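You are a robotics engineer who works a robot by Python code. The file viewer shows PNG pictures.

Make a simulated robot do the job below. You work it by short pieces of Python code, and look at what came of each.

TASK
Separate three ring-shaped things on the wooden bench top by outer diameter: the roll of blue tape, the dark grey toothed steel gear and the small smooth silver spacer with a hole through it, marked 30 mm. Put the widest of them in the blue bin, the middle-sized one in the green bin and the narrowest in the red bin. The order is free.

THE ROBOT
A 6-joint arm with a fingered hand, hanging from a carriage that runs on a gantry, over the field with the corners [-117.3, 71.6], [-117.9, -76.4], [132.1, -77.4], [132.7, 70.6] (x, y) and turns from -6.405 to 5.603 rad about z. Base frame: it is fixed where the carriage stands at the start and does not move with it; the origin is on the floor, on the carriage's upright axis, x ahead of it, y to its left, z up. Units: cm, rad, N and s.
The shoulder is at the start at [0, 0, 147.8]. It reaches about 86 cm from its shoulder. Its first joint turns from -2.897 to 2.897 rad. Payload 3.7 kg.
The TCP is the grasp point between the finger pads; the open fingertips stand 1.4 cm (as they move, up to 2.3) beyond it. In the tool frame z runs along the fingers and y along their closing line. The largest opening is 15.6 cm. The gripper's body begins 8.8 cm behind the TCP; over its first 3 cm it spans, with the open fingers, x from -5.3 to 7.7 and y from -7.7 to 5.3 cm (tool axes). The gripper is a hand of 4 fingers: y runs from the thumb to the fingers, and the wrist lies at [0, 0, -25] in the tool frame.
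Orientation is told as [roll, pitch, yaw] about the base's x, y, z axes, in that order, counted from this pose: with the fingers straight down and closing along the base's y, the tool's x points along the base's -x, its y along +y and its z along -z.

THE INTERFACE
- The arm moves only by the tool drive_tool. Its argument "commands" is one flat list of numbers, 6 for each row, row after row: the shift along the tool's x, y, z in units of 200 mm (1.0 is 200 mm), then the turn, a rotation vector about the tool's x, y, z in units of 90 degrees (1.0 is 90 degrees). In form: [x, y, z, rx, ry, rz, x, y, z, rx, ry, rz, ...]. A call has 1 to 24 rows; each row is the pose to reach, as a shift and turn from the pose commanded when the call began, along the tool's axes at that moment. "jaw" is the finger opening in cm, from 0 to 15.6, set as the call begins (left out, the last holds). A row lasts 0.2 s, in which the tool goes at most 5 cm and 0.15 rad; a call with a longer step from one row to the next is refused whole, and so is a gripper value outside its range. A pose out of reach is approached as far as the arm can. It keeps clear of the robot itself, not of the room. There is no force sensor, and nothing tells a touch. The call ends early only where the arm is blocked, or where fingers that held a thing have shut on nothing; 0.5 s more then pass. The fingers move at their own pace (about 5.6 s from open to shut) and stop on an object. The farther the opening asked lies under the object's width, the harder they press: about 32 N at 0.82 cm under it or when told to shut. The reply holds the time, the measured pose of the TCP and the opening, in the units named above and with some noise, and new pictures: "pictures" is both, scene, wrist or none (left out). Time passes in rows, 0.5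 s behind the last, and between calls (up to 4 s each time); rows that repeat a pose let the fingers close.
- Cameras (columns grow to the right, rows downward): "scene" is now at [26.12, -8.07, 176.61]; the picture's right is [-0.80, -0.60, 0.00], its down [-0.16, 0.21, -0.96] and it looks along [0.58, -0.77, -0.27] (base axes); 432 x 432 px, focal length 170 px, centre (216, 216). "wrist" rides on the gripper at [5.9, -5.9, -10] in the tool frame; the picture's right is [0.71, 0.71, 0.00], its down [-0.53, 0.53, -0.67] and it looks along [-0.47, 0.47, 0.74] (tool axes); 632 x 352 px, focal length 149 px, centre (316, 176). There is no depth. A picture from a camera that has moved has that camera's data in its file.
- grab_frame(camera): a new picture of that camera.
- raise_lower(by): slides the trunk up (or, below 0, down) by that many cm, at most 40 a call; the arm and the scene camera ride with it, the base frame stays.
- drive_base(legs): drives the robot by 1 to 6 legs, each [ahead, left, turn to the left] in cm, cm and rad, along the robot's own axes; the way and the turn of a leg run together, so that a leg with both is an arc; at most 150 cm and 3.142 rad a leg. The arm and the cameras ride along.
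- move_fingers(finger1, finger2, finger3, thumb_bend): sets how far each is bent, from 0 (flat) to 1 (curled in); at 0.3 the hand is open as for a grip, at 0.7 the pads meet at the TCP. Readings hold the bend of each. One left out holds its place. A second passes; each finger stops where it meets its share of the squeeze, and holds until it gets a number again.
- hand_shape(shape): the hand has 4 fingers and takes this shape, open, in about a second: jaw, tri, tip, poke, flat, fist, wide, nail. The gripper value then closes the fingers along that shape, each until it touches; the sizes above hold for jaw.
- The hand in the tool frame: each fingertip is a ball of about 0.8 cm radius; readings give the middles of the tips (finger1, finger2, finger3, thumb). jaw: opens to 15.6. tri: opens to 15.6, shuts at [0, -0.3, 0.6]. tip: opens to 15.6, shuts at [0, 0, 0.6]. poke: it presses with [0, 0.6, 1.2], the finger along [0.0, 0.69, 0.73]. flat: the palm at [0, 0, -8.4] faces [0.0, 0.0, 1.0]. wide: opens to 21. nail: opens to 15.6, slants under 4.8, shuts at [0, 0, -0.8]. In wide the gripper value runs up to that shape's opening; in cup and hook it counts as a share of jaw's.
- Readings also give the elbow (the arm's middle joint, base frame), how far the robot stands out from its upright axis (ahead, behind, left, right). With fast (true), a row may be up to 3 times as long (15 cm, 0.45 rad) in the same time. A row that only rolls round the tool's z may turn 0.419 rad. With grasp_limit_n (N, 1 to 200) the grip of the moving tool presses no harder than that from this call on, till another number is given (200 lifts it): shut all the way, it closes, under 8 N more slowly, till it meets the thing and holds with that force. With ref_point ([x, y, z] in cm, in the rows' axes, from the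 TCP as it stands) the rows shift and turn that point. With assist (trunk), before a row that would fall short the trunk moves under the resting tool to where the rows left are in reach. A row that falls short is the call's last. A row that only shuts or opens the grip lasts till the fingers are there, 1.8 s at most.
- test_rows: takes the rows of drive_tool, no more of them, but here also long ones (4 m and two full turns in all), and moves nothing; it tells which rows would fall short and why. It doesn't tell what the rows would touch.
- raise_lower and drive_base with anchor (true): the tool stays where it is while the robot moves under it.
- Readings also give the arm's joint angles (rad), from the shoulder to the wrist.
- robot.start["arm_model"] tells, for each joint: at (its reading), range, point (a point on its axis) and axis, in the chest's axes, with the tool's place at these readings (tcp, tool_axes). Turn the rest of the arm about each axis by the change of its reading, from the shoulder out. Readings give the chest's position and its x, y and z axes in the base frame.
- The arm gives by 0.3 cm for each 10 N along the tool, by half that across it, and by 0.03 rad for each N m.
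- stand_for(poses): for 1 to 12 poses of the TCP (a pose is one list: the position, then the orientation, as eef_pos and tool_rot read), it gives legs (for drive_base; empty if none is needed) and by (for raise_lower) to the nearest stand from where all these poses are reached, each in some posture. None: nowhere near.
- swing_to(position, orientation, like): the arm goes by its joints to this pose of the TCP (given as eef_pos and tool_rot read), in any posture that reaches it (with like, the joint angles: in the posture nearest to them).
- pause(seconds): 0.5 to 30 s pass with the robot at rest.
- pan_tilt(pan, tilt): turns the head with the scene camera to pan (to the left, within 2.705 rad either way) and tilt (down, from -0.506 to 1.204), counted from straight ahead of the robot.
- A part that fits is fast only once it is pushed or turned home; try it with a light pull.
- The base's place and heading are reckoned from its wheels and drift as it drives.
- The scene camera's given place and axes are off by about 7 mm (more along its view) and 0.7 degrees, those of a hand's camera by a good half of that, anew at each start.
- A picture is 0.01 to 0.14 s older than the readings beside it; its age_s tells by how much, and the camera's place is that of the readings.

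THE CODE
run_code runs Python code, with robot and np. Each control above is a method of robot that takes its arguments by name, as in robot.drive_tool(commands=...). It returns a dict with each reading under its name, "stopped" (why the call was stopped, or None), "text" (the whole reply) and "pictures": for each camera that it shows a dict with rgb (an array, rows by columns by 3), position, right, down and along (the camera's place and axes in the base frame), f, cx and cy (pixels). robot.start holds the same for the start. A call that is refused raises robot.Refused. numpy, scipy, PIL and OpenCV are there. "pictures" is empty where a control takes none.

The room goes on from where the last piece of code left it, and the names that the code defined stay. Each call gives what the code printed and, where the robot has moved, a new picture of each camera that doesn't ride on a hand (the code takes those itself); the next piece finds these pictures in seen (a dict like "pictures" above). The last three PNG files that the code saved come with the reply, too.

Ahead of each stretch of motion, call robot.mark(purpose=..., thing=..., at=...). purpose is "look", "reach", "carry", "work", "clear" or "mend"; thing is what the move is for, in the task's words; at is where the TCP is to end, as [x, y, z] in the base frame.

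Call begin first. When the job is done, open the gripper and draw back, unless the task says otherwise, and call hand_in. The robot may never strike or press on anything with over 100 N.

Request:
begin()

```text
The code runs in /workdir/runs/start0.
t: 0.0
eef_pos: [47.63, -17.14, 106.89]
tool_rot: [-0.001, 0.0, 0.002]
finger_gap: 15.61
shape: jaw
bend: [0.3, 0.3, 0.3, 0.3]
fingertips: [[8.62, 0.05, 0.61], [0.01, 8.59, 0.59], [-8.57, 0.06, 0.64], [0.06, -8.64, 0.61]]
joint angles: [0.346, 0.716, 0.0, 1.267, 0.002, -1.983, -1.918]
elbow: [23.68, -8.41, 124.54]
trunk travel left (down, up): [-54.5, 13.4]
robot x, y, heading: [0.68, -0.12, 0.002]
stands out: [57.2, 9.4, 9.4, 26.6]
chest position: [0.05, 0.02, 147.83]
chest axes: [[1.0, 0.0, 0.0], [0.0, 1.0, 0.0], [0.0, 0.0, 1.0]]
head pan, tilt: [-0.922, 0.272]
at 0 s; pictures: scene
```

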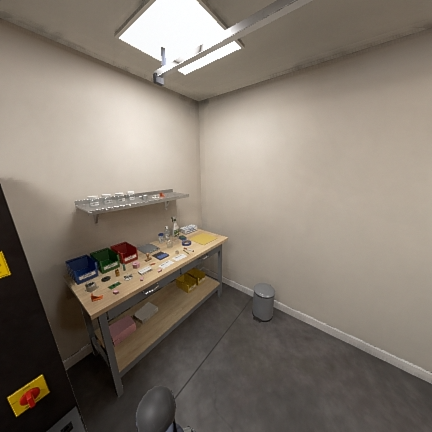

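```python
from PIL import Image
import json
s=robot.start
for k,v in s.items():
    if k not in('pictures','text'): print(k,v)
p=s['pictures']['scene']
print({k:v for k,v in p.items() if k!='rgb'})
def save(p,name,box=None,z=3):
    im=Image.fromarray(np.asarray(p['rgb']).astype(np.uint8))
    if box: im=im.crop(box)
    im=im.resize((int(im.width*z),int(im.height*z)),Image.BICUBIC); im.save(name)
save(p,'a.png',(50,180,250,340),6)
w=robot.grab_frame(camera='wrist')
print(w.keys())
save(w['pictures']['wrist'],'w.png',None,2)
```

```text
stopped None
t 0.0
eef_pos [47.63, -17.14, 106.89]
tool_rot [-0.001, 0.0, 0.002]
finger_gap 15.61
shape jaw
bend [0.3, 0.3, 0.3, 0.3]
fingertips [[8.62, 0.05, 0.61], [0.01, 8.59, 0.59], [-8.57, 0.06, 0.64], [0.06, -8.64, 0.61]]
joint angles [0.346, 0.716, 0.0, 1.267, 0.002, -1.983, -1.918]
elbow [23.68, -8.41, 124.54]
trunk travel left (down, up) [-54.5, 13.4]
robot x, y, heading [0.68, -0.12, 0.002]
stands out [57.2, 9.4, 9.4, 26.6]
chest position [0.05, 0.02, 147.83]
chest axes [[1.0, 0.0, 0.0], [0.0, 1.0, 0.0], [0.0, 0.0, 1.0]]
head pan, tilt [-0.922, 0.272]
arm_model {'at': [0.34558, 0.71593, 0.0, 1.26676, 0.00105, -1.98269, -1.91742], 'range': [[-2.86234, 2.86234], [-1.15192, 2.16421], [0.0, 0.0], [0.03491, 2.56563], [-1.46608, 1.46608], [-2.00713, 2.00713], [-3.00197, 3.00197]], 'point': [[0.0, 0.0, 9.84], [0.0, 0.0, 0.0], [6.29, -2.26, -7.68], [23.45, -8.44, -23.3], [41.37, -14.89, -18.81], [47.67, -17.17, -15.88], [47.67, -17.17, -22.88]], 'axis': [[0.0, 0.0, -1.0], [-0.3387, -0.9409, 0.0], [0.0, 0.0, 0.0], [-0.3387, -0.9409, 0.0], [0.3767, -0.1356, -0.9163], [-0.3396, -0.9406, -0.0004], [0.0001, 0.0004, -1.0]], 'slides': [False, False, False, False, False, False, False], 'tcp': [47.67, -17.16, -40.92], 'tool_axes': [[-1.0, -0.0001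, -0.0001], [-0.0001, 1.0, 0.0004], [0.0001, 0.0004, -1.0]]}
{'position': array([ 26.12,  -8.07, 176.61]), 'right': array([-0.7965, -0.6047,  0.    ]), 'down': array([-0.1628,  0.2144, -0.9631]), 'along': array([ 0.5823, -0.7671, -0.2692]), 'f': 170.0, 'cx': 216.0, 'cy': 216.0, 'age_s': 0.025}
dict_keys(['stopped', 'text', 'taken', 'pictures'])
at 0 s; pictures: a.png, w.png
```

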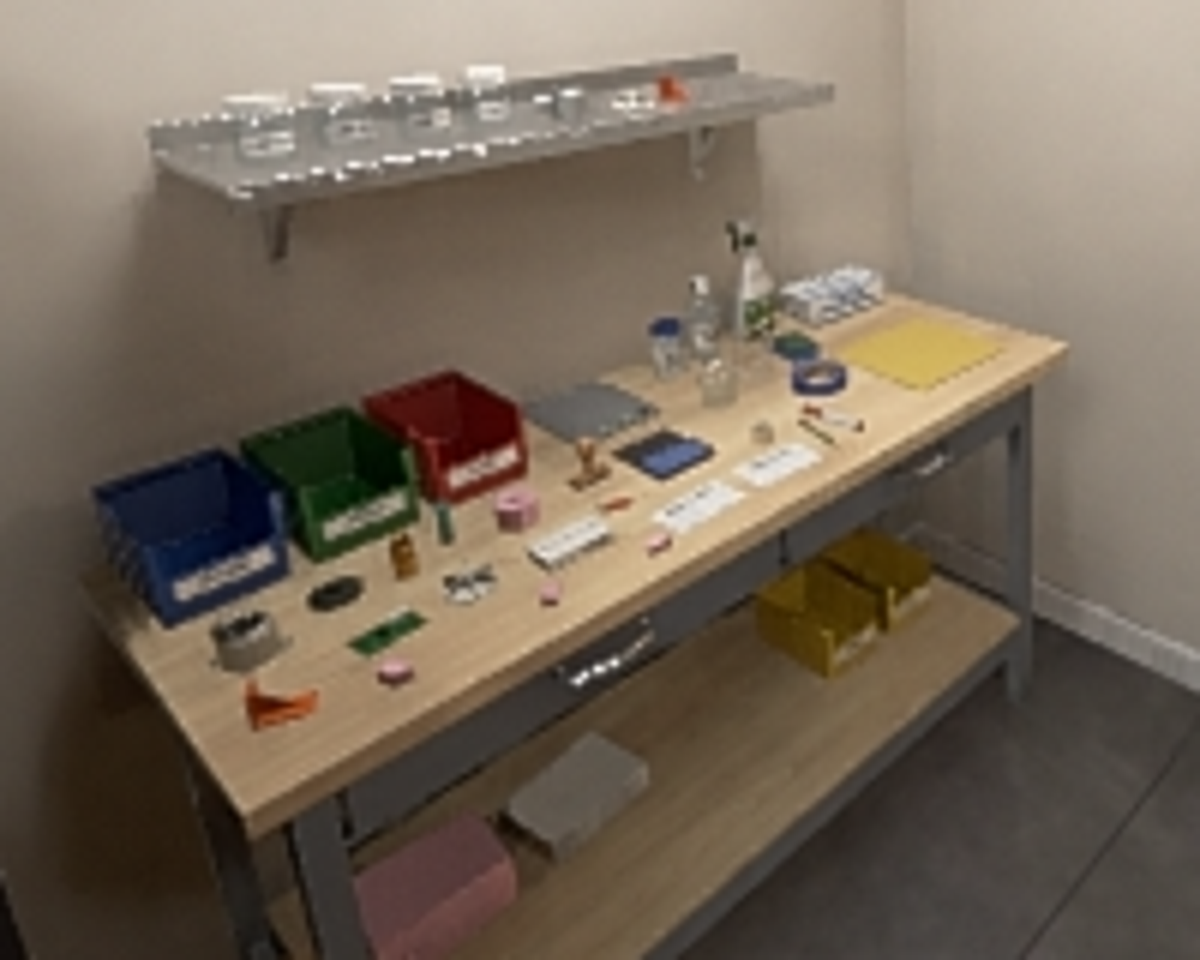

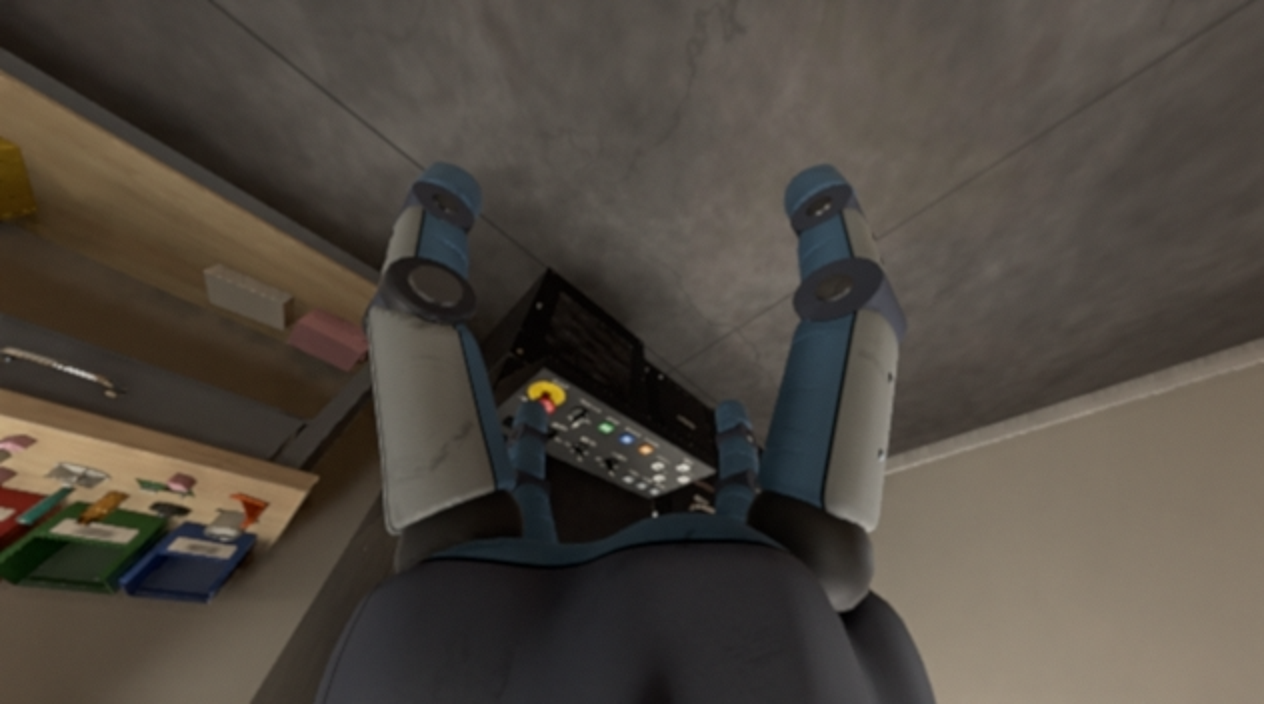

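```python
def ray(p,u,v):
    d=np.array(p['along'])+np.array(p['right'])*(u-p['cx'])/p['f']+np.array(p['down'])*(v-p['cy'])/p['f']
    return np.array(p['position'],float),d/np.linalg.norm(d)
def onz(p,u,v,z):
    o,d=ray(p,u,v); return o+d*(z-o[2])/d[2]
def proj(p,X):
    d=np.array(X,float)-p['position']; zz=d@p['along']
    return np.array([p['cx']+p['f']*(d@p['right'])/zz,p['cy']+p['f']*(d@p['down'])/zz])
def tri(obs):
    A=np.zeros((3,3));b=np.zeros(3)
    for p,u,v in obs:
        o,d=ray(p,u,v);M=np.eye(3)-np.outer(d,d);A+=M;b+=M@o
    X=np.linalg.solve(A,b)
    return X,[np.round(proj(p,X)-[u,v],1) for p,u,v in obs]
np.set_printoptions(precision=2,suppress=True)
S0=p;W0=w['pictures']['wrist']
print({k:v for k,v in W0.items() if k!='rgb'})
print('legs',onz(p,120,395,0),onz(p,220,295,0))
c=lambda x,y:(50+x/6,180+y/6)
print('corner',tri([(S0,*c(248,820)),(W0,318/2,477/2)]))
print('gear',tri([(S0,*c(335,592)),(W0,170/2,509/2)]))
for z in (75,80,85,90):
    print(z,[onz(p,*c(*q),z)[:2] for q in [(248,820),(1068,345),(80,580),(890,292)]])
```

```text
{'position': array([ 41.71, -23.17, 116.96]), 'right': array([-0.71,  0.71,  0.  ]), 'down': array([0.53, 0.53, 0.67]), 'along': array([ 0.47,  0.47, -0.74]), 'f': 148.7, 'cx': 316.0, 'cy': 176.0, 'age_s': 0.05}
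legs [144.57 -35.58   0.  ] [ 146.34 -176.04    0.  ]
corner (array([142.29, -28.12,  84.98]), [array([-2.2,  2. ]), array([-4.2,  0. ])])
gear (array([170.15, -48.21,  89.88]), [array([-1.2,  0.7]), array([-3.4, -0.1])])
75 [array([155.63, -31.88]), array([ 157.48, -211.46]), array([231.61, -32.53]), array([ 220.7 , -213.19])]
80 [array([149.25, -30.71]), array([ 151.02, -201.45]), array([221.5 , -31.33]), array([ 211.13, -203.09])]
85 [array([142.88, -29.53]), array([ 144.55, -191.45]), array([211.39, -30.12]), array([ 201.55, -193.  ])]
90 [array([136.51, -28.36]), array([ 138.09, -181.44]), array([201.28, -28.92]), array([ 191.98, -182.91])]
at 0 s; pictures: none, as the robot has not moved
```

```python
for n,q in dict(tape=(820,380),gear=(335,595),spacer=(763,435),cup=(245,650),blue=(225,600),green=(368,540),red=(485,490),silver=(470,587),pink=(517,520)).items():
    print(n,onz(p,*c(*q),87))
def onx(p,u,v,x):
    o,d=ray(p,u,v); return o+d*(x-o[0])/d[0]
print('wall floor',onz(p,70,368,0), onz(p,300,319,0),onz(p,430,381,0))
for x in (205,210):print('shelf back',onx(p,*c(150,160),x),onx(p,*c(738,72),x))
for z in (135,138,140):print('shelf front',onz(p,*c(235,200),z),onz(p,*c(833,92),z))
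print('cab foot',onz(W0,549/2,268/2,0),onz(W0,720/2,410/2,0))
print(robot.stand_for(poses=[[170,-48,90,0,0,0],[190,-40,105,0,0,0],[165,-135,90,0,0,0]]))
```

```text
tape [ 172.68 -140.84   87.  ]
gear [174.45 -50.31  87.  ]
spacer [ 163.42 -117.81   87.  ]
cup [171.22 -38.51  87.  ]
blue [185.41 -40.59  87.  ]
green [185.2  -58.97  87.  ]
red [185.27 -77.08  87.  ]
silver [161.2  -62.64  87.  ]
pink [172.37 -75.61  87.  ]
wall floor [201.24 -16.83   0.  ] [  44.78 -201.93    0.  ] [ -58.72 -201.73    0.  ]
shelf back [205.  -47.7 145.7] [ 205.   -150.96  147.07]
shelf back [210.   -48.8  144.84] [ 210.   -154.95  146.24]
shelf front [219.21 -60.36 135.  ] [ 225.63 -198.6   135.  ]
shelf front [205.29 -56.59 138.  ] [ 211.25 -184.86  138.  ]
shelf front [196.01 -54.08 140.  ] [ 201.66 -175.7   140.  ]
cab foot [106.94  -7.29   0.  ] [111.19 126.2    0.  ]
{'stopped': None, 'text': 'legs: None\nby: None', 'legs': None, 'by': None, 'pictures': {}}
at 0 s; pictures: scene
```

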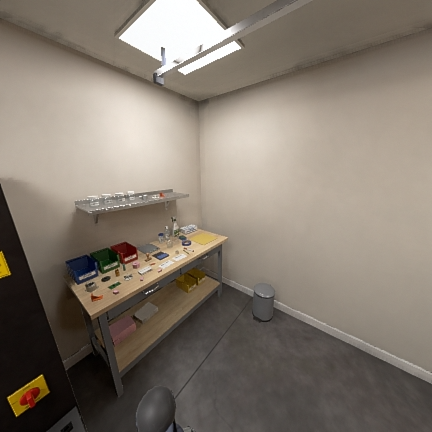

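```python
robot.mark(purpose='reach',thing='the ring-shaped things on the bench',at=[155,-89,107])
r=robot.drive_base(legs=[[107,-72,0]])
print(r['text'])
S1=r['pictures']['scene']
robot.mark(purpose='look',thing='the ring-shaped things and the bins',at=r['eef_pos'])
r=robot.pan_tilt(pan=-0.2,tilt=1.05)
print(r['text'])
S2=r['pictures']['scene']
print({k:v for k,v in S2.items() if k!='rgb'})
save(S1,'a.png',None,2);save(S2,'b.png',None,3)
```

```text
t: 6.5
eef_pos: [153.78, -90.65, 106.94]
tool_rot: [0.0, 0.0, -0.014]
finger_gap: 15.61
shape: jaw
bend: [0.3, 0.3, 0.3, 0.3]
fingertips: [[8.62, 0.05, 0.61], [0.01, 8.59, 0.59], [-8.57, 0.06, 0.64], [0.06, -8.64, 0.61]]
joint angles: [0.346, 0.716, 0.0, 1.267, 0.002, -1.983, -1.918]
elbow: [129.78, -81.83, 124.3]
trunk travel left (down, up): [-54.5, 13.4]
robot x, y, heading: [106.53, -72.58, -0.012]
stands out: [57.1, 9.4, 9.4, 26.6]
chest position: [106.29, -72.83, 147.85]
chest axes: [[0.9999, -0.0135, -0.0001], [0.0135, 0.9999, 0.0], [0.0001, 0.0, 1.0]]
head pan, tilt: [-0.922, 0.272]
t: 8.0
eef_pos: [153.81, -90.66, 106.94]
tool_rot: [0.0, 0.0, -0.014]
finger_gap: 15.61
shape: jaw
bend: [0.3, 0.3, 0.3, 0.3]
fingertips: [[8.62, 0.05, 0.61], [0.01, 8.59, 0.59], [-8.57, 0.06, 0.64], [0.06, -8.64, 0.61]]
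joint angles: [0.346, 0.716, 0.0, 1.267, 0.002, -1.983, -1.918]
elbow: [129.78, -81.83, 124.3]
trunk travel left (down, up): [-54.5, 13.4]
robot x, y, heading: [106.55, -72.59, -0.012]
stands out: [57.2, 9.4, 9.4, 26.6]
chest position: [106.31, -72.84, 147.85]
chest axes: [[0.9999, -0.0135, 0.0], [0.0135, 0.9999, 0.0], [0.0, 0.0, 1.0]]
head pan, tilt: [-0.201, 1.051]
{'position': array([133.25, -74.64, 169.57]), 'right': array([-0.21, -0.98,  0.  ]), 'down': array([-0.85,  0.18, -0.5 ]), 'along': array([ 0.49, -0.11, -0.87]), 'f': 170.0, 'cx': 216.0, 'cy': 216.0, 'age_s': 0.043}
at 8 s; pictures: scene, a.png, b.png
```

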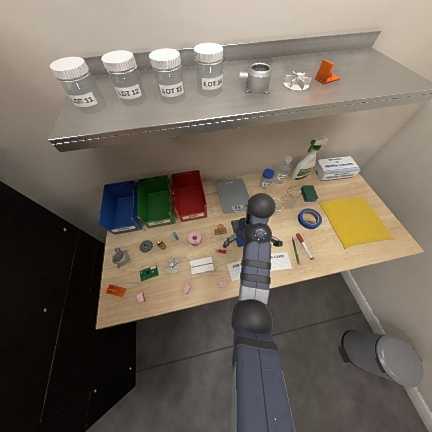

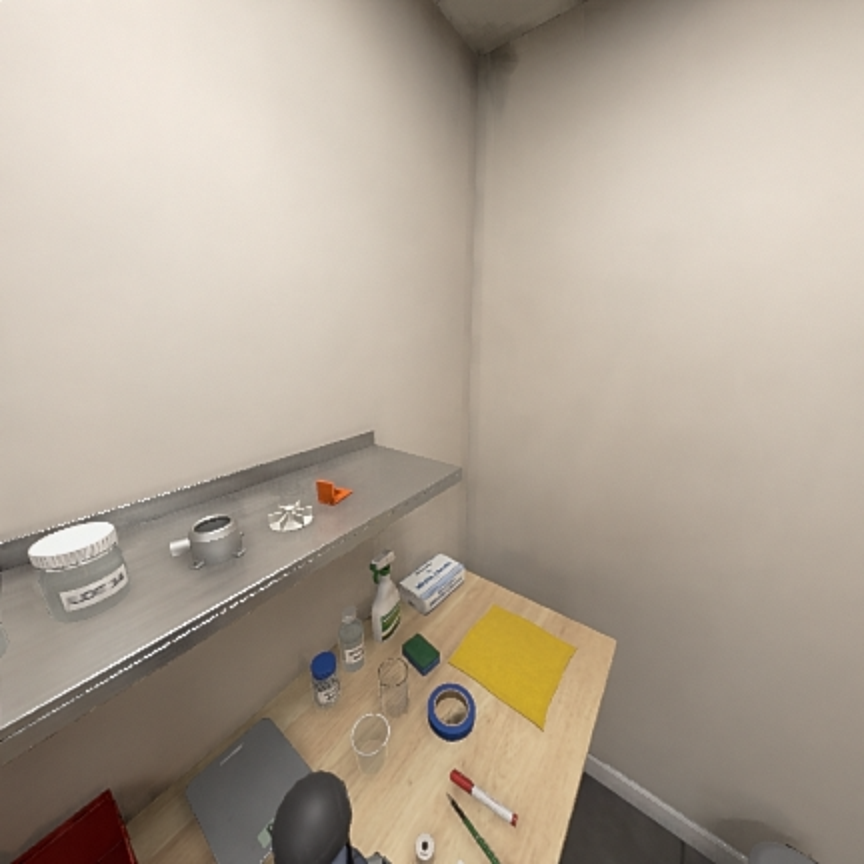

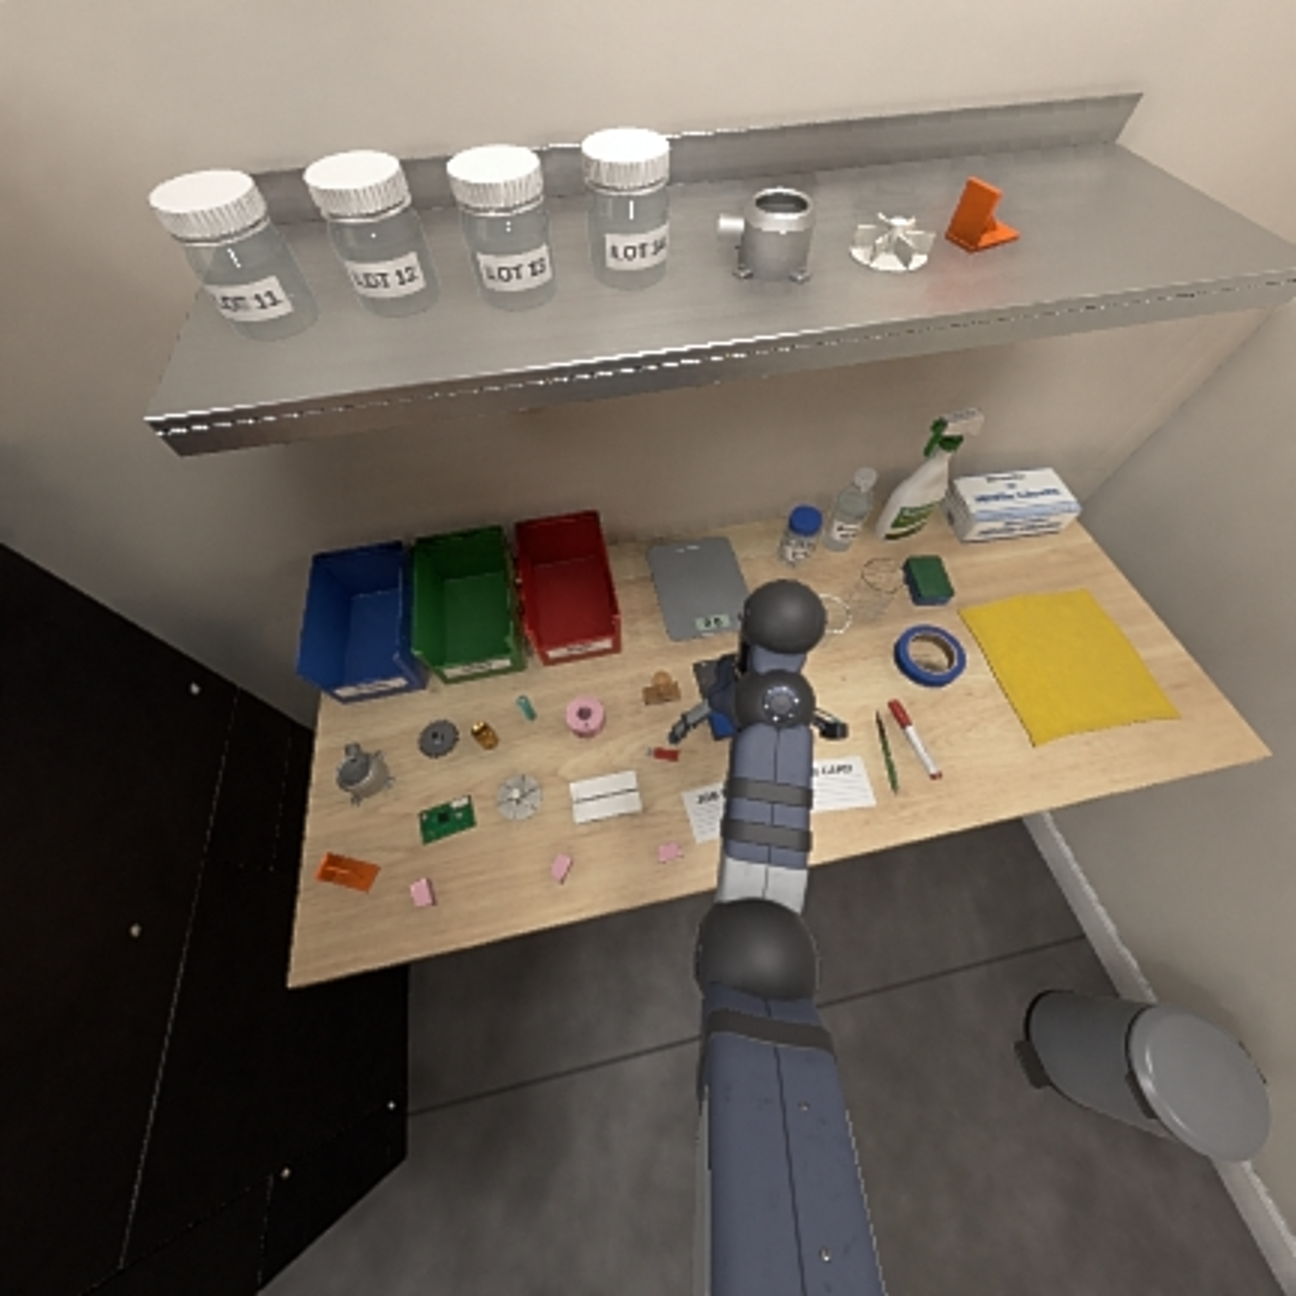

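```python
def grab(cam,n=5):
    ps=[robot.grab_frame(camera=cam)['pictures'][cam] for i in range(n)]
    q=dict(ps[0]); q['rgb']=np.mean([np.asarray(x['rgb'],float) for x in ps],0)
    for k in ('position','right','down','along'): q[k]=np.mean([x[k] for x in ps],0)
    return q
W1=grab('wrist');S2=grab('scene')
print({k:v for k,v in W1.items() if k!='rgb'})
save(W1,'w.png',None,2.5)
save(S2,'a.png',(90,160,250,330),7)
save(S1,'b.png',(140,280,300,432),7)
```

```text
{'position': array([147.76, -96.47, 116.96]), 'right': array([-0.7 ,  0.72, -0.  ]), 'down': array([0.53, 0.52, 0.67]), 'along': array([ 0.48,  0.47, -0.74]), 'f': 148.7, 'cx': 316.0, 'cy': 176.0, 'age_s': 0.034}
at 8 s; pictures: w.png, a.png, b.png
```

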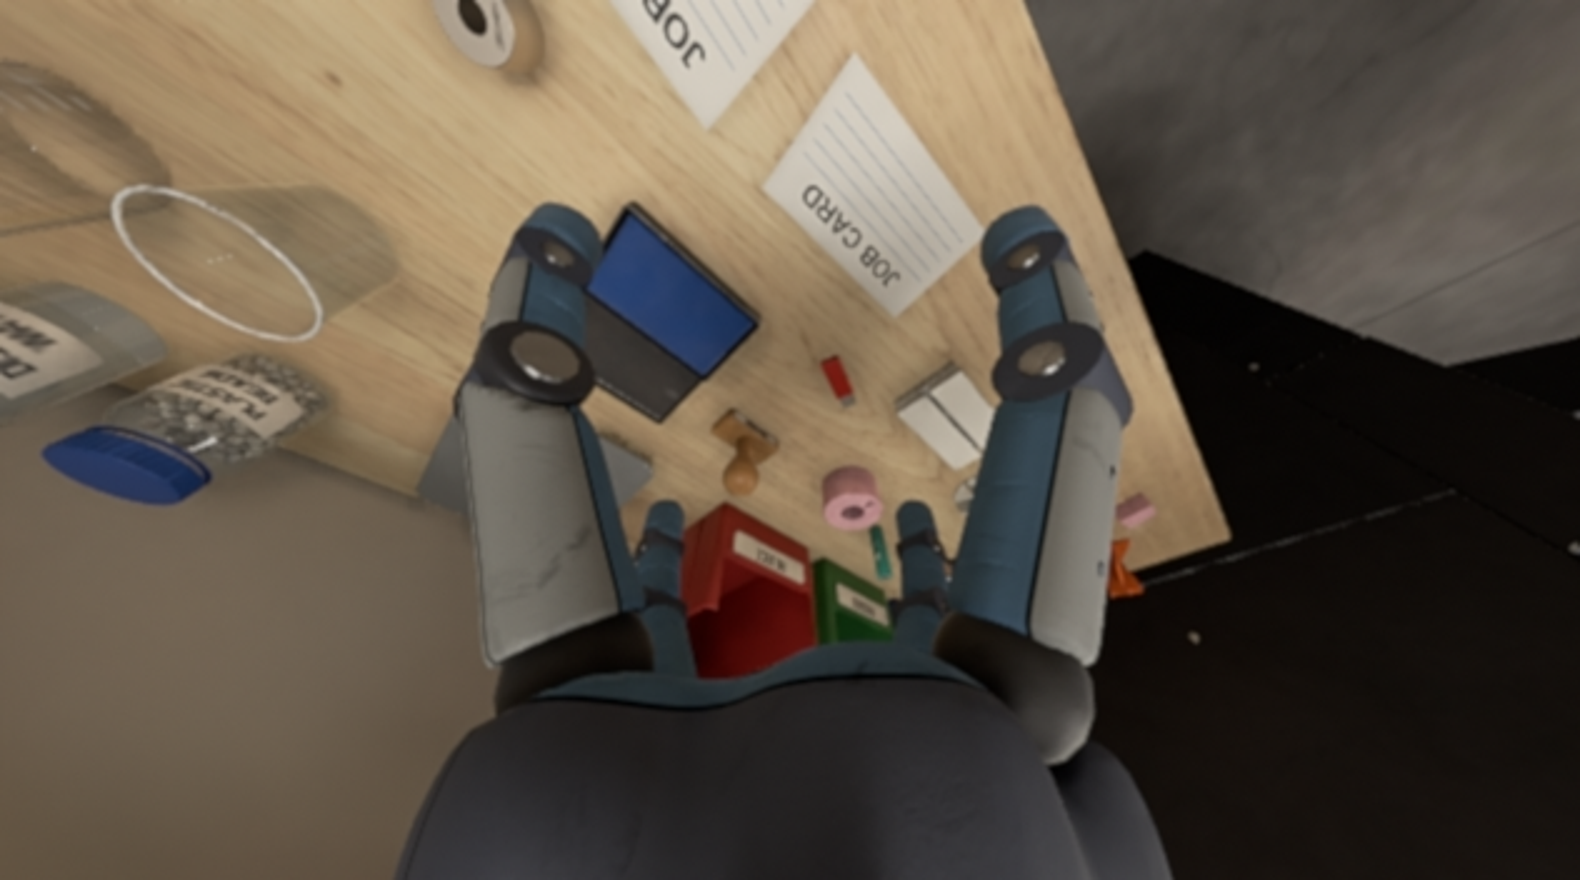

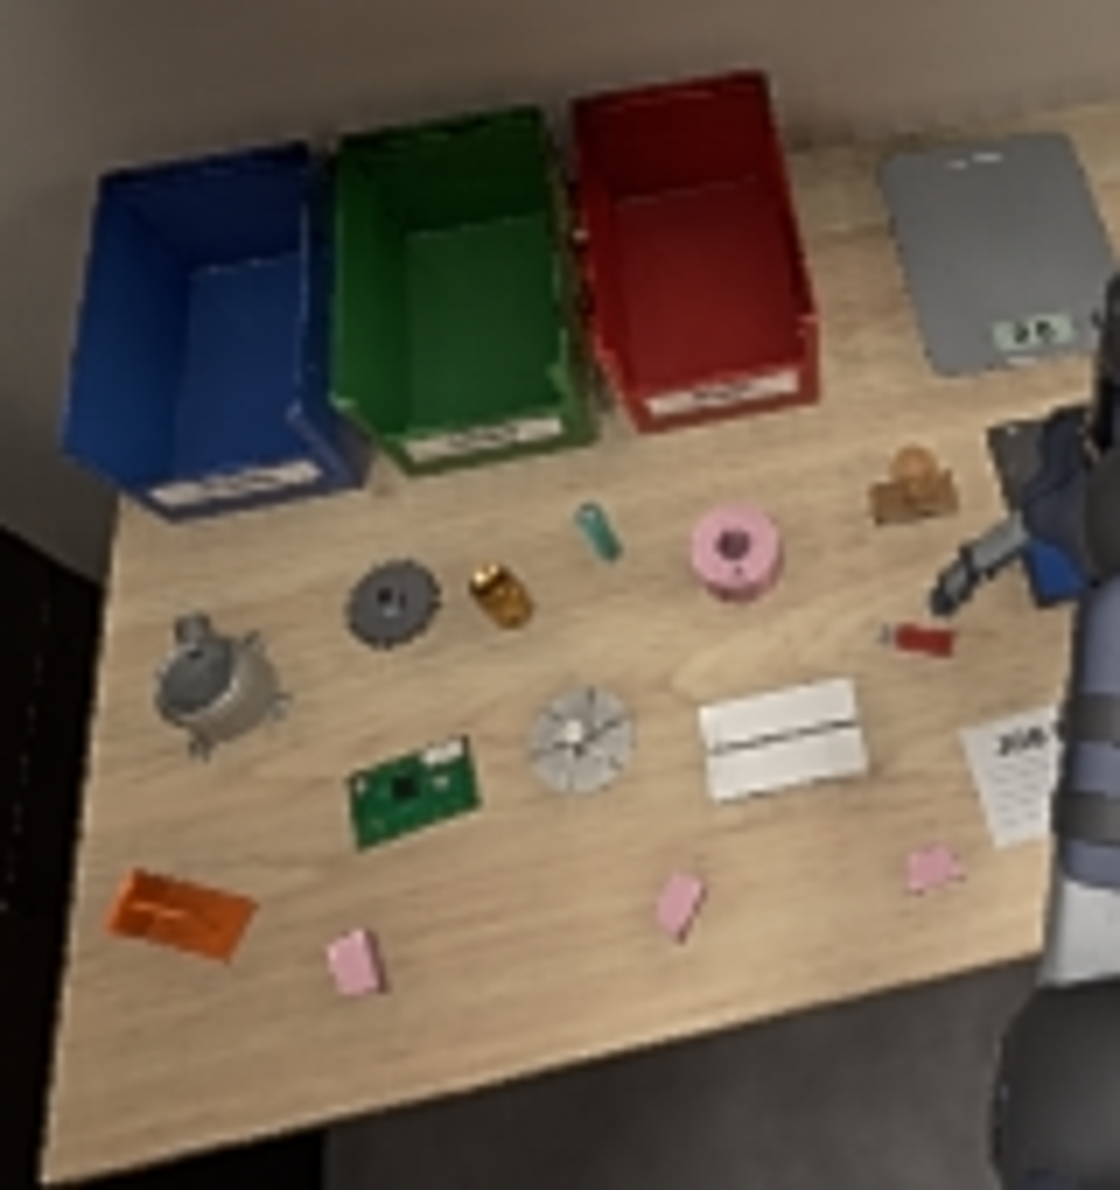

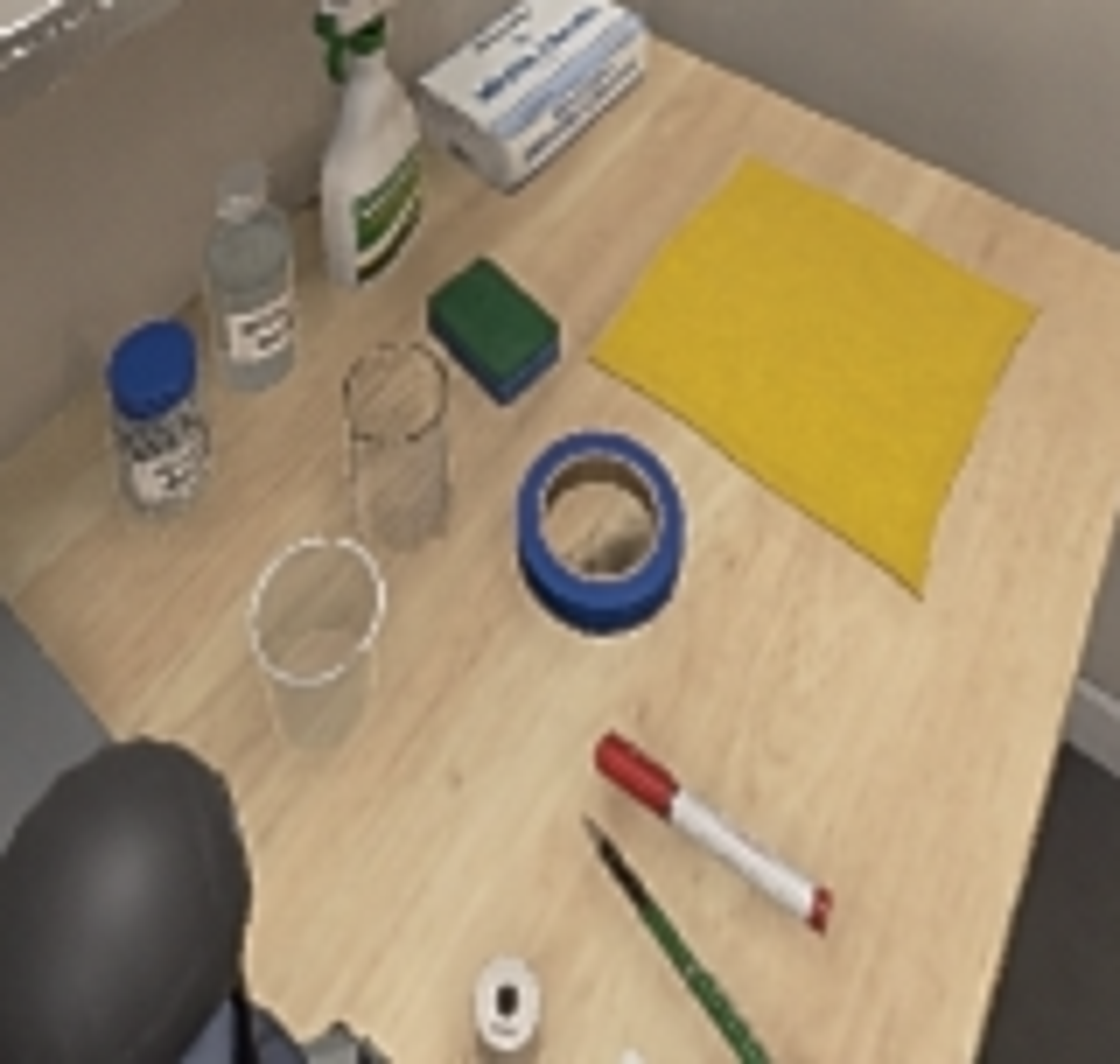

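```python
a2=lambda x,y:(S2,90+x/7,160+y/7)
f2=lambda x,y:(S2,x/3,y/3)
a1=lambda x,y:(S1,140+x/7,280+y/7)
f1=lambda x,y:(S1,x/2,y/2)
a0=lambda x,y:(S0,*c(x,y))
w1=lambda x,y:(W1,x/2.5,y/2.5)
for n,o in dict(corner=[a0(248,820),a2(43,1185),w1(1230,540)],corner2=[a0(1068,345),f2(1270,753),f1(616,640)],card=[a2(960,730),w1(897,317)],usb=[a2(925,640),w1(837,378),a0(617,504)],
  spacer=[a1(507,999),w1(473,15),a0(763,427)],pink=[a2(733,543),w1(853,512),a0(517,500)],knot=[a1(455,777),w1(333,78)],
  cup=[a1(318,610),w1(218,262)],gear=[a2(391,600),a0(335,590)],tape=[a1(600,513),a0(820,371),f2(932,651)],
  redFR=[a2(818,402),w1(726,503),a0(527,475)],redFL=[a2(642,436),w1(808,548),a0(450,506)],
  redBLtop=[a2(572,102),a0(362,398)],redBRtop=[a2(765,70),a0(452,370)],blueBLtop=[a2(102,177),a0(93,490)],blueFLtop=[a2(62,447),a0(135,545)],blueFL=[a2(172,523),a0(168,628)],blueFR=[a2(362,485),a0(288,575)],
  shelfFL=[f2(147,418),a0(235,195)],shelfBR=[f2(1142,94),a0(738,56),f1(374,431)],shelfFR=[f1(461,467),a0(833,87)],brass=[a2(488,578),a0(401,540)],teal=[a2(588,513),a0(443,505)],beaker=[a1(396,392),f2(882,575)]).items():
    try: print(n,*tri(o))
    except Exception as e: print(n,e)
```

```text
corner [137.81 -28.06  89.94] [array([-1.3, -0.7]), array([0.8, 0.3]), array([ 0.2, -1.8])]
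corner2 [ 136.75 -178.23   90.61] [array([-0.5,  0.6]), array([3.3, 1.2]), array([-0.9, -0.9])]
card [150.67 -83.66  92.46] [array([0.3, 0.6]), array([-1.1,  1.5])]
usb [156.73 -83.03  92.14] [array([0.8, 1.1]), array([-1.4, -0.2]), array([-0.7, -0.1])]
spacer [ 154.63 -109.36   94.19] [array([-0.2,  2.4]), array([-19.9, -21.4]), array([-1.2,  0.6])]
pink [164.82 -71.86  95.13] [array([1.2, 1.5]), array([-1.4,  1.2]), array([-0.8, -0. ])]
knot [ 166.45 -118.42   84.34] [array([-1.5,  0.2]), array([-3.3, -5.9])]
cup [ 174.14 -115.13   95.21] [array([-1.3,  0.8]), array([-6. , -4.3])]
gear [167.56 -48.17  92.13] [array([0.6, 0.3]), array([-0.5, -0.1])]
tape [ 163.94 -131.59   94.18] [array([-0.1, -1.2]), array([-0.9,  0.4]), array([2.1, 1.1])]
redFR [176.05 -79.36  91.9 ] [array([0.6, 1.5]), array([-2. ,  1.3]), array([-0.6,  0. ])]
redFL [175.64 -66.74  92.39] [array([1.5, 1.4]), array([-1.1,  1.9]), array([-0.9,  0.2])]
redBLtop [198.26 -65.77 104.42] [array([0.5, 0.4]), array([-0.3, -0.1])]
redBRtop [198.88 -80.2  103.95] [array([0.6, 0.4]), array([-0.4, -0.1])]
blueBLtop [199.26 -32.16 103.36] [array([0.5, 0.4]), array([-0.3, -0.2])]
blueFLtop [177.36 -31.75 103.54] [array([-0.3, -0.2]), array([0.2, 0.1])]
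blueFL [177.21 -32.56  91.28] [array([0.4, 0.2]), array([-0.3, -0.1])]
blueFR [177.18 -45.96  91.58] [array([0.5, 0.3]), array([-0.3, -0.1])]
shelfFL [171.43 -47.34 146.31] [array([2.2, 1.9]), array([-0.4, -0.5])]
shelfBR [ 204.87 -150.22  149.99] [array([2.2, 0.3]), array([-0.5,  0.5]), array([ 0., -1.])]
shelfFR [ 171.77 -146.82  146.95] [array([ 0.6, -0.6]), array([-0.2,  0.3])]
brass [165.66 -56.06  96.41] [array([1.2, 0.6]), array([-0.8, -0.1])]
teal [168.36 -63.04  97.41] [array([1.3, 0.7]), array([-0.8, -0.1])]
beaker [ 179.22 -127.69   96.91] [array([-1.1, -0.5]), array([0.7, 0.9])]
at 8 s; pictures: none, as the robot has not moved
```

```python
from scipy import ndimage, optimize
def edge(p,a,b,n=40,half=5,ch=None):
    g=np.asarray(p['rgb'],float); g=g.mean(2) if ch is None else g@np.array(ch)
    g=ndimage.gaussian_filter(g,0.8)
    a=np.array(a,float);b=np.array(b,float);t=(b-a)/np.linalg.norm(b-a);nn=np.array([-t[1],t[0]])
    out=[];offs=[]
    s=np.arange(-half,half,0.1)
    for f in np.linspace(0,1,n):
        q=a+f*(b-a)
        prof=np.mean([ndimage.map_coordinates(g,[(q[1]+k*t[1]+s*nn[1]-.5),(q[0]+k*t[0]+s*nn[0]-.5)],order=3,mode='nearest') for k in(-2,-1,0,1,2)],0)
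        i=np.argmax(np.abs(np.gradient(prof)));out.append(q+s[i]*nn);offs.append(s[i])
    return np.array(out),np.array(offs)
L=[edge(S0,(205,100),(428,29),20),edge(S0,(2,22),(140,77),20),edge(S2,(100,328),(420,251),30),edge(S0,(1,186),(70,388),20),edge(S1,(5,380),(228,240),20,8)]
for l in L: print(l[1])
LW=[edge(W1,(411,2),(491,213),20),edge(W0,(445,238),(630,182),20,4),edge(W0,(2,37),(185,147),20)]
for l in LW: print(l[1])
save(S0,'a.png',None,3)
```

```text
[-0.7 -0.8 -0.7 -0.7 -0.6 -0.7  4.6 -0.7  4.9 -0.8 -4.6 -0.6  4.7 -0.6
 -4.5 -0.7 -0.5 -0.7 -0.4 -5. ]
[-3.3 -3.2 -2.8 -2.8 -2.8 -2.5 -2.4  3.6 -2.  -1.8 -1.7 -1.6 -1.5 -1.2
 -1.1 -0.8 -0.9  4.3 -0.4 -0.4]
[ 0.7  0.9  0.8  1.   1.   1.2  1.   1.   1.1  1.1  1.2  1.2  1.2  4.9
 -2.9  1.8  1.5  1.6  1.6  1.6  1.7  1.6  1.6  1.8  1.6  1.9  1.8  1.8
  1.8  1.7]
[-0.2 -0.1 -0.2 -0.3 -0.4 -0.5 -0.5 -0.7 -0.6 -0.7 -0.7 -0.9 -1.  -0.9
 -1.  -1.1 -1.2 -1.4 -0.8 -1.2]
[ 0.1 -8.  -8.  -7.8 -7.4 -7.  -6.5 -6.1 -7.7 -7.3 -6.8 -8.  -7.8 -7.3
 -6.8 -6.3 -5.8  1.5 -4.2 -3.9]
[ 0.9  0.8  0.7  0.8  0.6  0.6  0.4  0.3  0.1 -0.  -0.4 -0.4 -0.5 -0.6
 -0.7 -0.8 -0.9 -1.  -1.  -0.9]
[-0.8 -0.7 -0.8 -0.7 -0.9 -0.7 -0.8 -0.6 -0.6 -0.6 -0.6 -0.7 -0.7 -0.5
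 -0.2 -0.7 -0.6 -0.7 -0.2 -0.3]
[-0.7 -0.9 -0.8 -1.  -0.9 -1.5 -1.5 -1.8 -2.  -2.4 -2.6 -2.7 -3.1 -3.4
 -3.4 -3.8 -4.2 -4.3 -4.7 -4.8]
at 8 s; pictures: a.png
```

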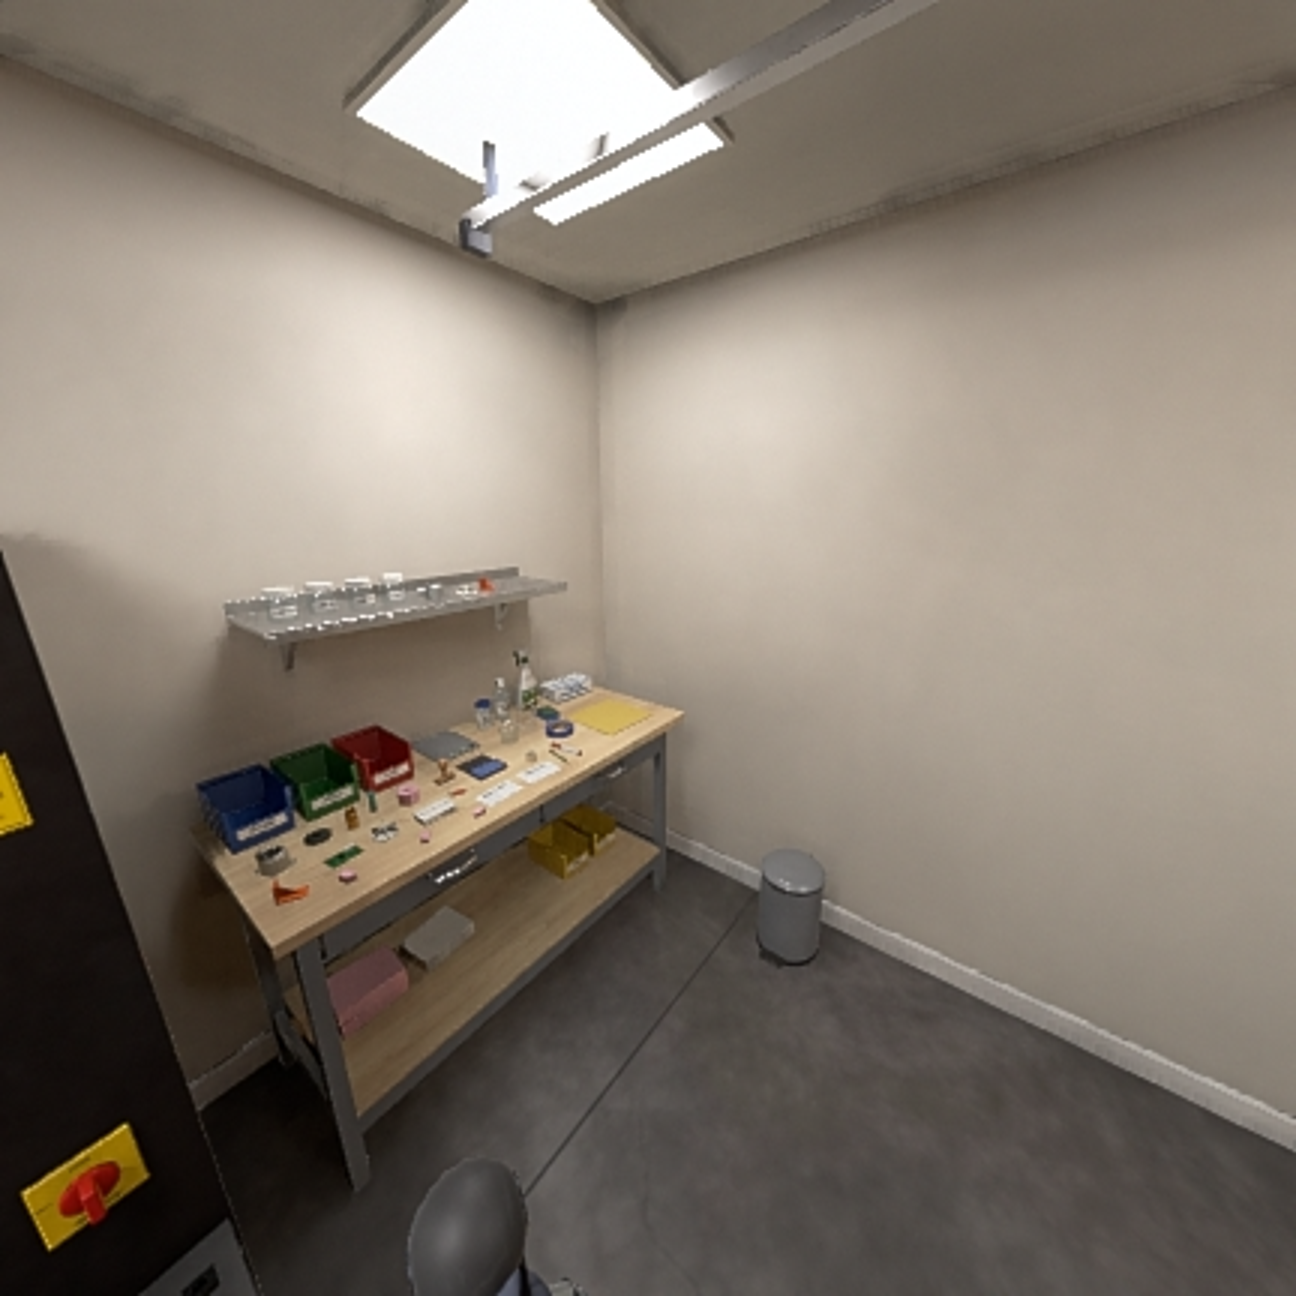

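```python
from scipy.spatial.transform import Rotation as Rot
for q,cam,st in ((S0,'s',0),(W0,'w',0),(S1,'s',1),(S2,'s',1),(W1,'w',1)): q['cam']=cam;q['st']=st
def corr(p,m,od=None):
    R=np.array([p['right'],p['down'],p['along']],float).T
    u,_,vt=np.linalg.svd(R);R=u@vt
    pos=p['position']+R@m[:3];R=R@Rot.from_rotvec(m[3:6]).as_matrix()
    if od is not None:
        Z=Rot.from_rotvec([0,0,od[2]]).as_matrix();pos=Z@pos+[od[0],od[1],0];R=Z@R
    q=dict(p);q.update(position=pos,right=R[:,0],down=R[:,1],along=R[:,2]);return q
w0=lambda x,y:(W0,x/2,y/2)
PT=dict(corner=(0,[a0(248,818),a2(43,1185),w1(1231,540),w0(319,477)]),corner2=(0,[a0(1068,345),f2(1271,754),f1(616,640)]),
 card=(0,[a2(960,730),w1(897,317)]),usb=(0.7,[a2(925,640),w1(837,378),a0(617,504)]),
 spacer=(None,[a1(507,999),w1(473,15),a0(763,427)]),pink=(None,[a2(733,543),w1(853,512),a0(517,500)]),knot=(0,[a1(455,777),w1(333,78)]),
 gear=(None,[a2(391,600),a0(335,590),w0(170,511)]),tape=(None,[a1(600,513),a0(820,371),f2(932,651)]),
 redFR=(0,[a2(818,402),w1(726,503),a0(527,475)]),redFL=(0,[a2(642,436),w1(808,548),a0(450,506)]),
 blueFL=(0,[a2(172,523),a0(168,628)]),greenFR=(0,[a2(595,440),w1(821,559),a0(420,519)]),
 cloth1=(0.2,[a1(922,600),f2(1035,745),a0(925,391)]),cloth2=(0.2,[a1(588,358),f2(960,610)]),cloth3=(0.2,[a1(1042,311),f2(1181,716),a0(1007,347)]),cloth4=(0.2,[a1(748,155),f2(1086,588)]),
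 shelfFL=(None,[f2(147,418),a0(235,195)]),shelfBR=(None,[f2(1142,94),a0(738,56),f1(374,431)]),shelfFR=(None,[f1(461,467),a0(833,87)]),
 teal=(None,[a2(588,513),a0(443,505),w1(884,573)]))
names=list(PT)
X0=np.array([tri(PT[n][1])[0] for n in names])
def res(x):
    ms,mw,od,zb=x[:6],x[6:12],x[12:15],x[15];X=x[16:].reshape(-1,3);out=[]
    C={id(q):corr(q,ms if q['cam']=='s' else mw,od if q['st']==0 else None) for q in (S0,W0,S1,S2,W1)}
    for n,P in zip(names,X):
        h,ob=PT[n]
        for q,u,v in ob: out+=list((proj(C[id(q)],P)-[u,v])/(0.4 if q['cam']=='s' else 0.7))
        if h is not None: out.append((P[2]-zb-h)/0.1)
    out+=list(ms/[.5,.5,.8,.01,.01,.01])+list(mw/[.3,.3,.4,.006,.006,.006])+list(od/[1.5,1.5,.015])
    return np.array(out)
sol=optimize.least_squares(res,np.r_[np.zeros(15),91,X0.ravel()])
x=sol.x;print(sol.cost,len(sol.fun)-len(x));print(x[:3],x[3:6]*57.3,x[6:9],x[9:12]*57.3,x[12:14],x[14]*57.3,x[15])
cov=np.linalg.inv(sol.jac.T@sol.jac);print(np.sqrt(np.diag(cov))[:16])
for n,P in zip(names,x[16:].reshape(-1,3)):print(n,P)
MS,MW,OD,ZB=x[:6],x[6:12],x[12:15],x[15]
```

```text
74.16668111765074 63
[-0.42 -0.03 -0.23] [-0.55 -0.54  0.2 ] [ 0.01 -0.13 -0.38] [-0.58 -0.34 -0.64] [0.02 1.23] -0.29349891506416237 89.66932603159346
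[0.28 0.3  0.25 0.   0.   0.   0.2  0.26 0.28 0.   0.   0.   0.74 0.67
 0.   0.47]
corner [137.4  -25.56  89.37]
corner2 [ 137.12 -175.99   89.66]
card [150.88 -82.48  89.68]
usb [157.43 -81.68  90.32]
spacer [ 155.57 -108.75   92.69]
pink [165.78 -69.98  93.62]
knot [ 164.31 -114.97   89.68]
gear [167.36 -46.1   92.26]
tape [ 164.59 -130.17   92.61]
redFR [177.9  -77.8   89.72]
redFL [177.6  -64.45  89.81]
blueFL [177.98 -29.88  89.72]
greenFR [178.23 -60.81  89.75]
cloth1 [ 146.04 -139.83   89.87]
cloth2 [ 172.68 -141.08   89.87]
cloth3 [ 145.54 -166.2    89.88]
cloth4 [ 172.17 -167.12   89.87]
shelfFL [172.84 -45.33 146.01]
shelfBR [ 204.03 -147.55  149.18]
shelfFR [ 172.95 -145.9   145.72]
teal [168.96 -60.9   95.92]
at 8 s; pictures: none, as the robot has not moved
```

```python
from PIL import ImageDraw
def C(p): return corr(p,MS if p['cx']==216 else MW)
def top(p,z,x0,x1,y0,y1,s=20,step=5):
    xs=np.arange(x1,x0,-1/s);ys=np.arange(y1,y0,-1/s)
    Xg,Yg=np.meshgrid(xs,ys,indexing='ij');P=np.stack([Xg,Yg,np.full_like(Xg,z)],-1)-p['position']
    zz=np.maximum(P@p['along'],1e-3);u=p['cx']+p['f']*(P@p['right'])/zz-.5;v=p['cy']+p['f']*(P@p['down'])/zz-.5
    im=np.stack([ndimage.map_coordinates(np.asarray(p['rgb'],float)[...,k],[v,u],order=3) for k in range(3)],-1)
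    im=Image.fromarray(np.clip(im,0,255).astype(np.uint8));d=ImageDraw.Draw(im,'RGBA')
    for X in np.arange(np.ceil(x0/step)*step,x1,step): d.line([(0,(x1-X)*s),(im.width,(x1-X)*s)],fill=(0,255,255,90));d.text((2,(x1-X)*s),'%g'%X,fill=(255,0,0))
    for Y in np.arange(np.ceil(y0/step)*step,y1,step): d.line([((y1-Y)*s,0),((y1-Y)*s,im.height)],fill=(0,255,255,90));d.text(((y1-Y)*s+2,2),'%g'%Y,fill=(255,0,0))
    return im
top(C(S2),90.7,150,205,-85,-25,20).save('a.png')
top(C(S1),92.7,140,190,-150,-95,20).save('b.png')
top(C(W1),92.7,147,165,-118,-100,50,1).save('w.png')
for z in (101.5,102.5):
  print(z,[onz(C(S2),*a2(*q)[1:],z)[:2] for q in [(102,177),(305,143),(62,447),(297,405),(337,140),(540,107),(335,400),(560,365),(572,102),(765,70),(592,350),(812,315)]])
```

```text
101.5 [array([201.09, -29.2 ]), array([201.15, -43.84]), array([178.32, -29.  ]), array([178.21, -43.83]), array([200.92, -46.2 ]), array([200.88, -61.37]), array([178.05, -46.28]), array([177.53, -61.02]), array([200.85, -63.8 ]), array([200.87, -78.77]), array([178.25, -63.23]), array([177.79, -78.21])]
102.5 [array([200.1 , -29.86]), array([200.15, -44.29]), array([177.66, -29.66]), array([177.55, -44.28]), array([199.93, -46.61]), array([199.89, -61.56]), array([177.39, -46.69]), array([176.88, -61.21]), array([199.86, -63.96]), array([199.88, -78.7 ]), array([177.59, -63.39]), array([177.14, -78.15])]
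at 8 s; pictures: a.png, b.png, w.png
```

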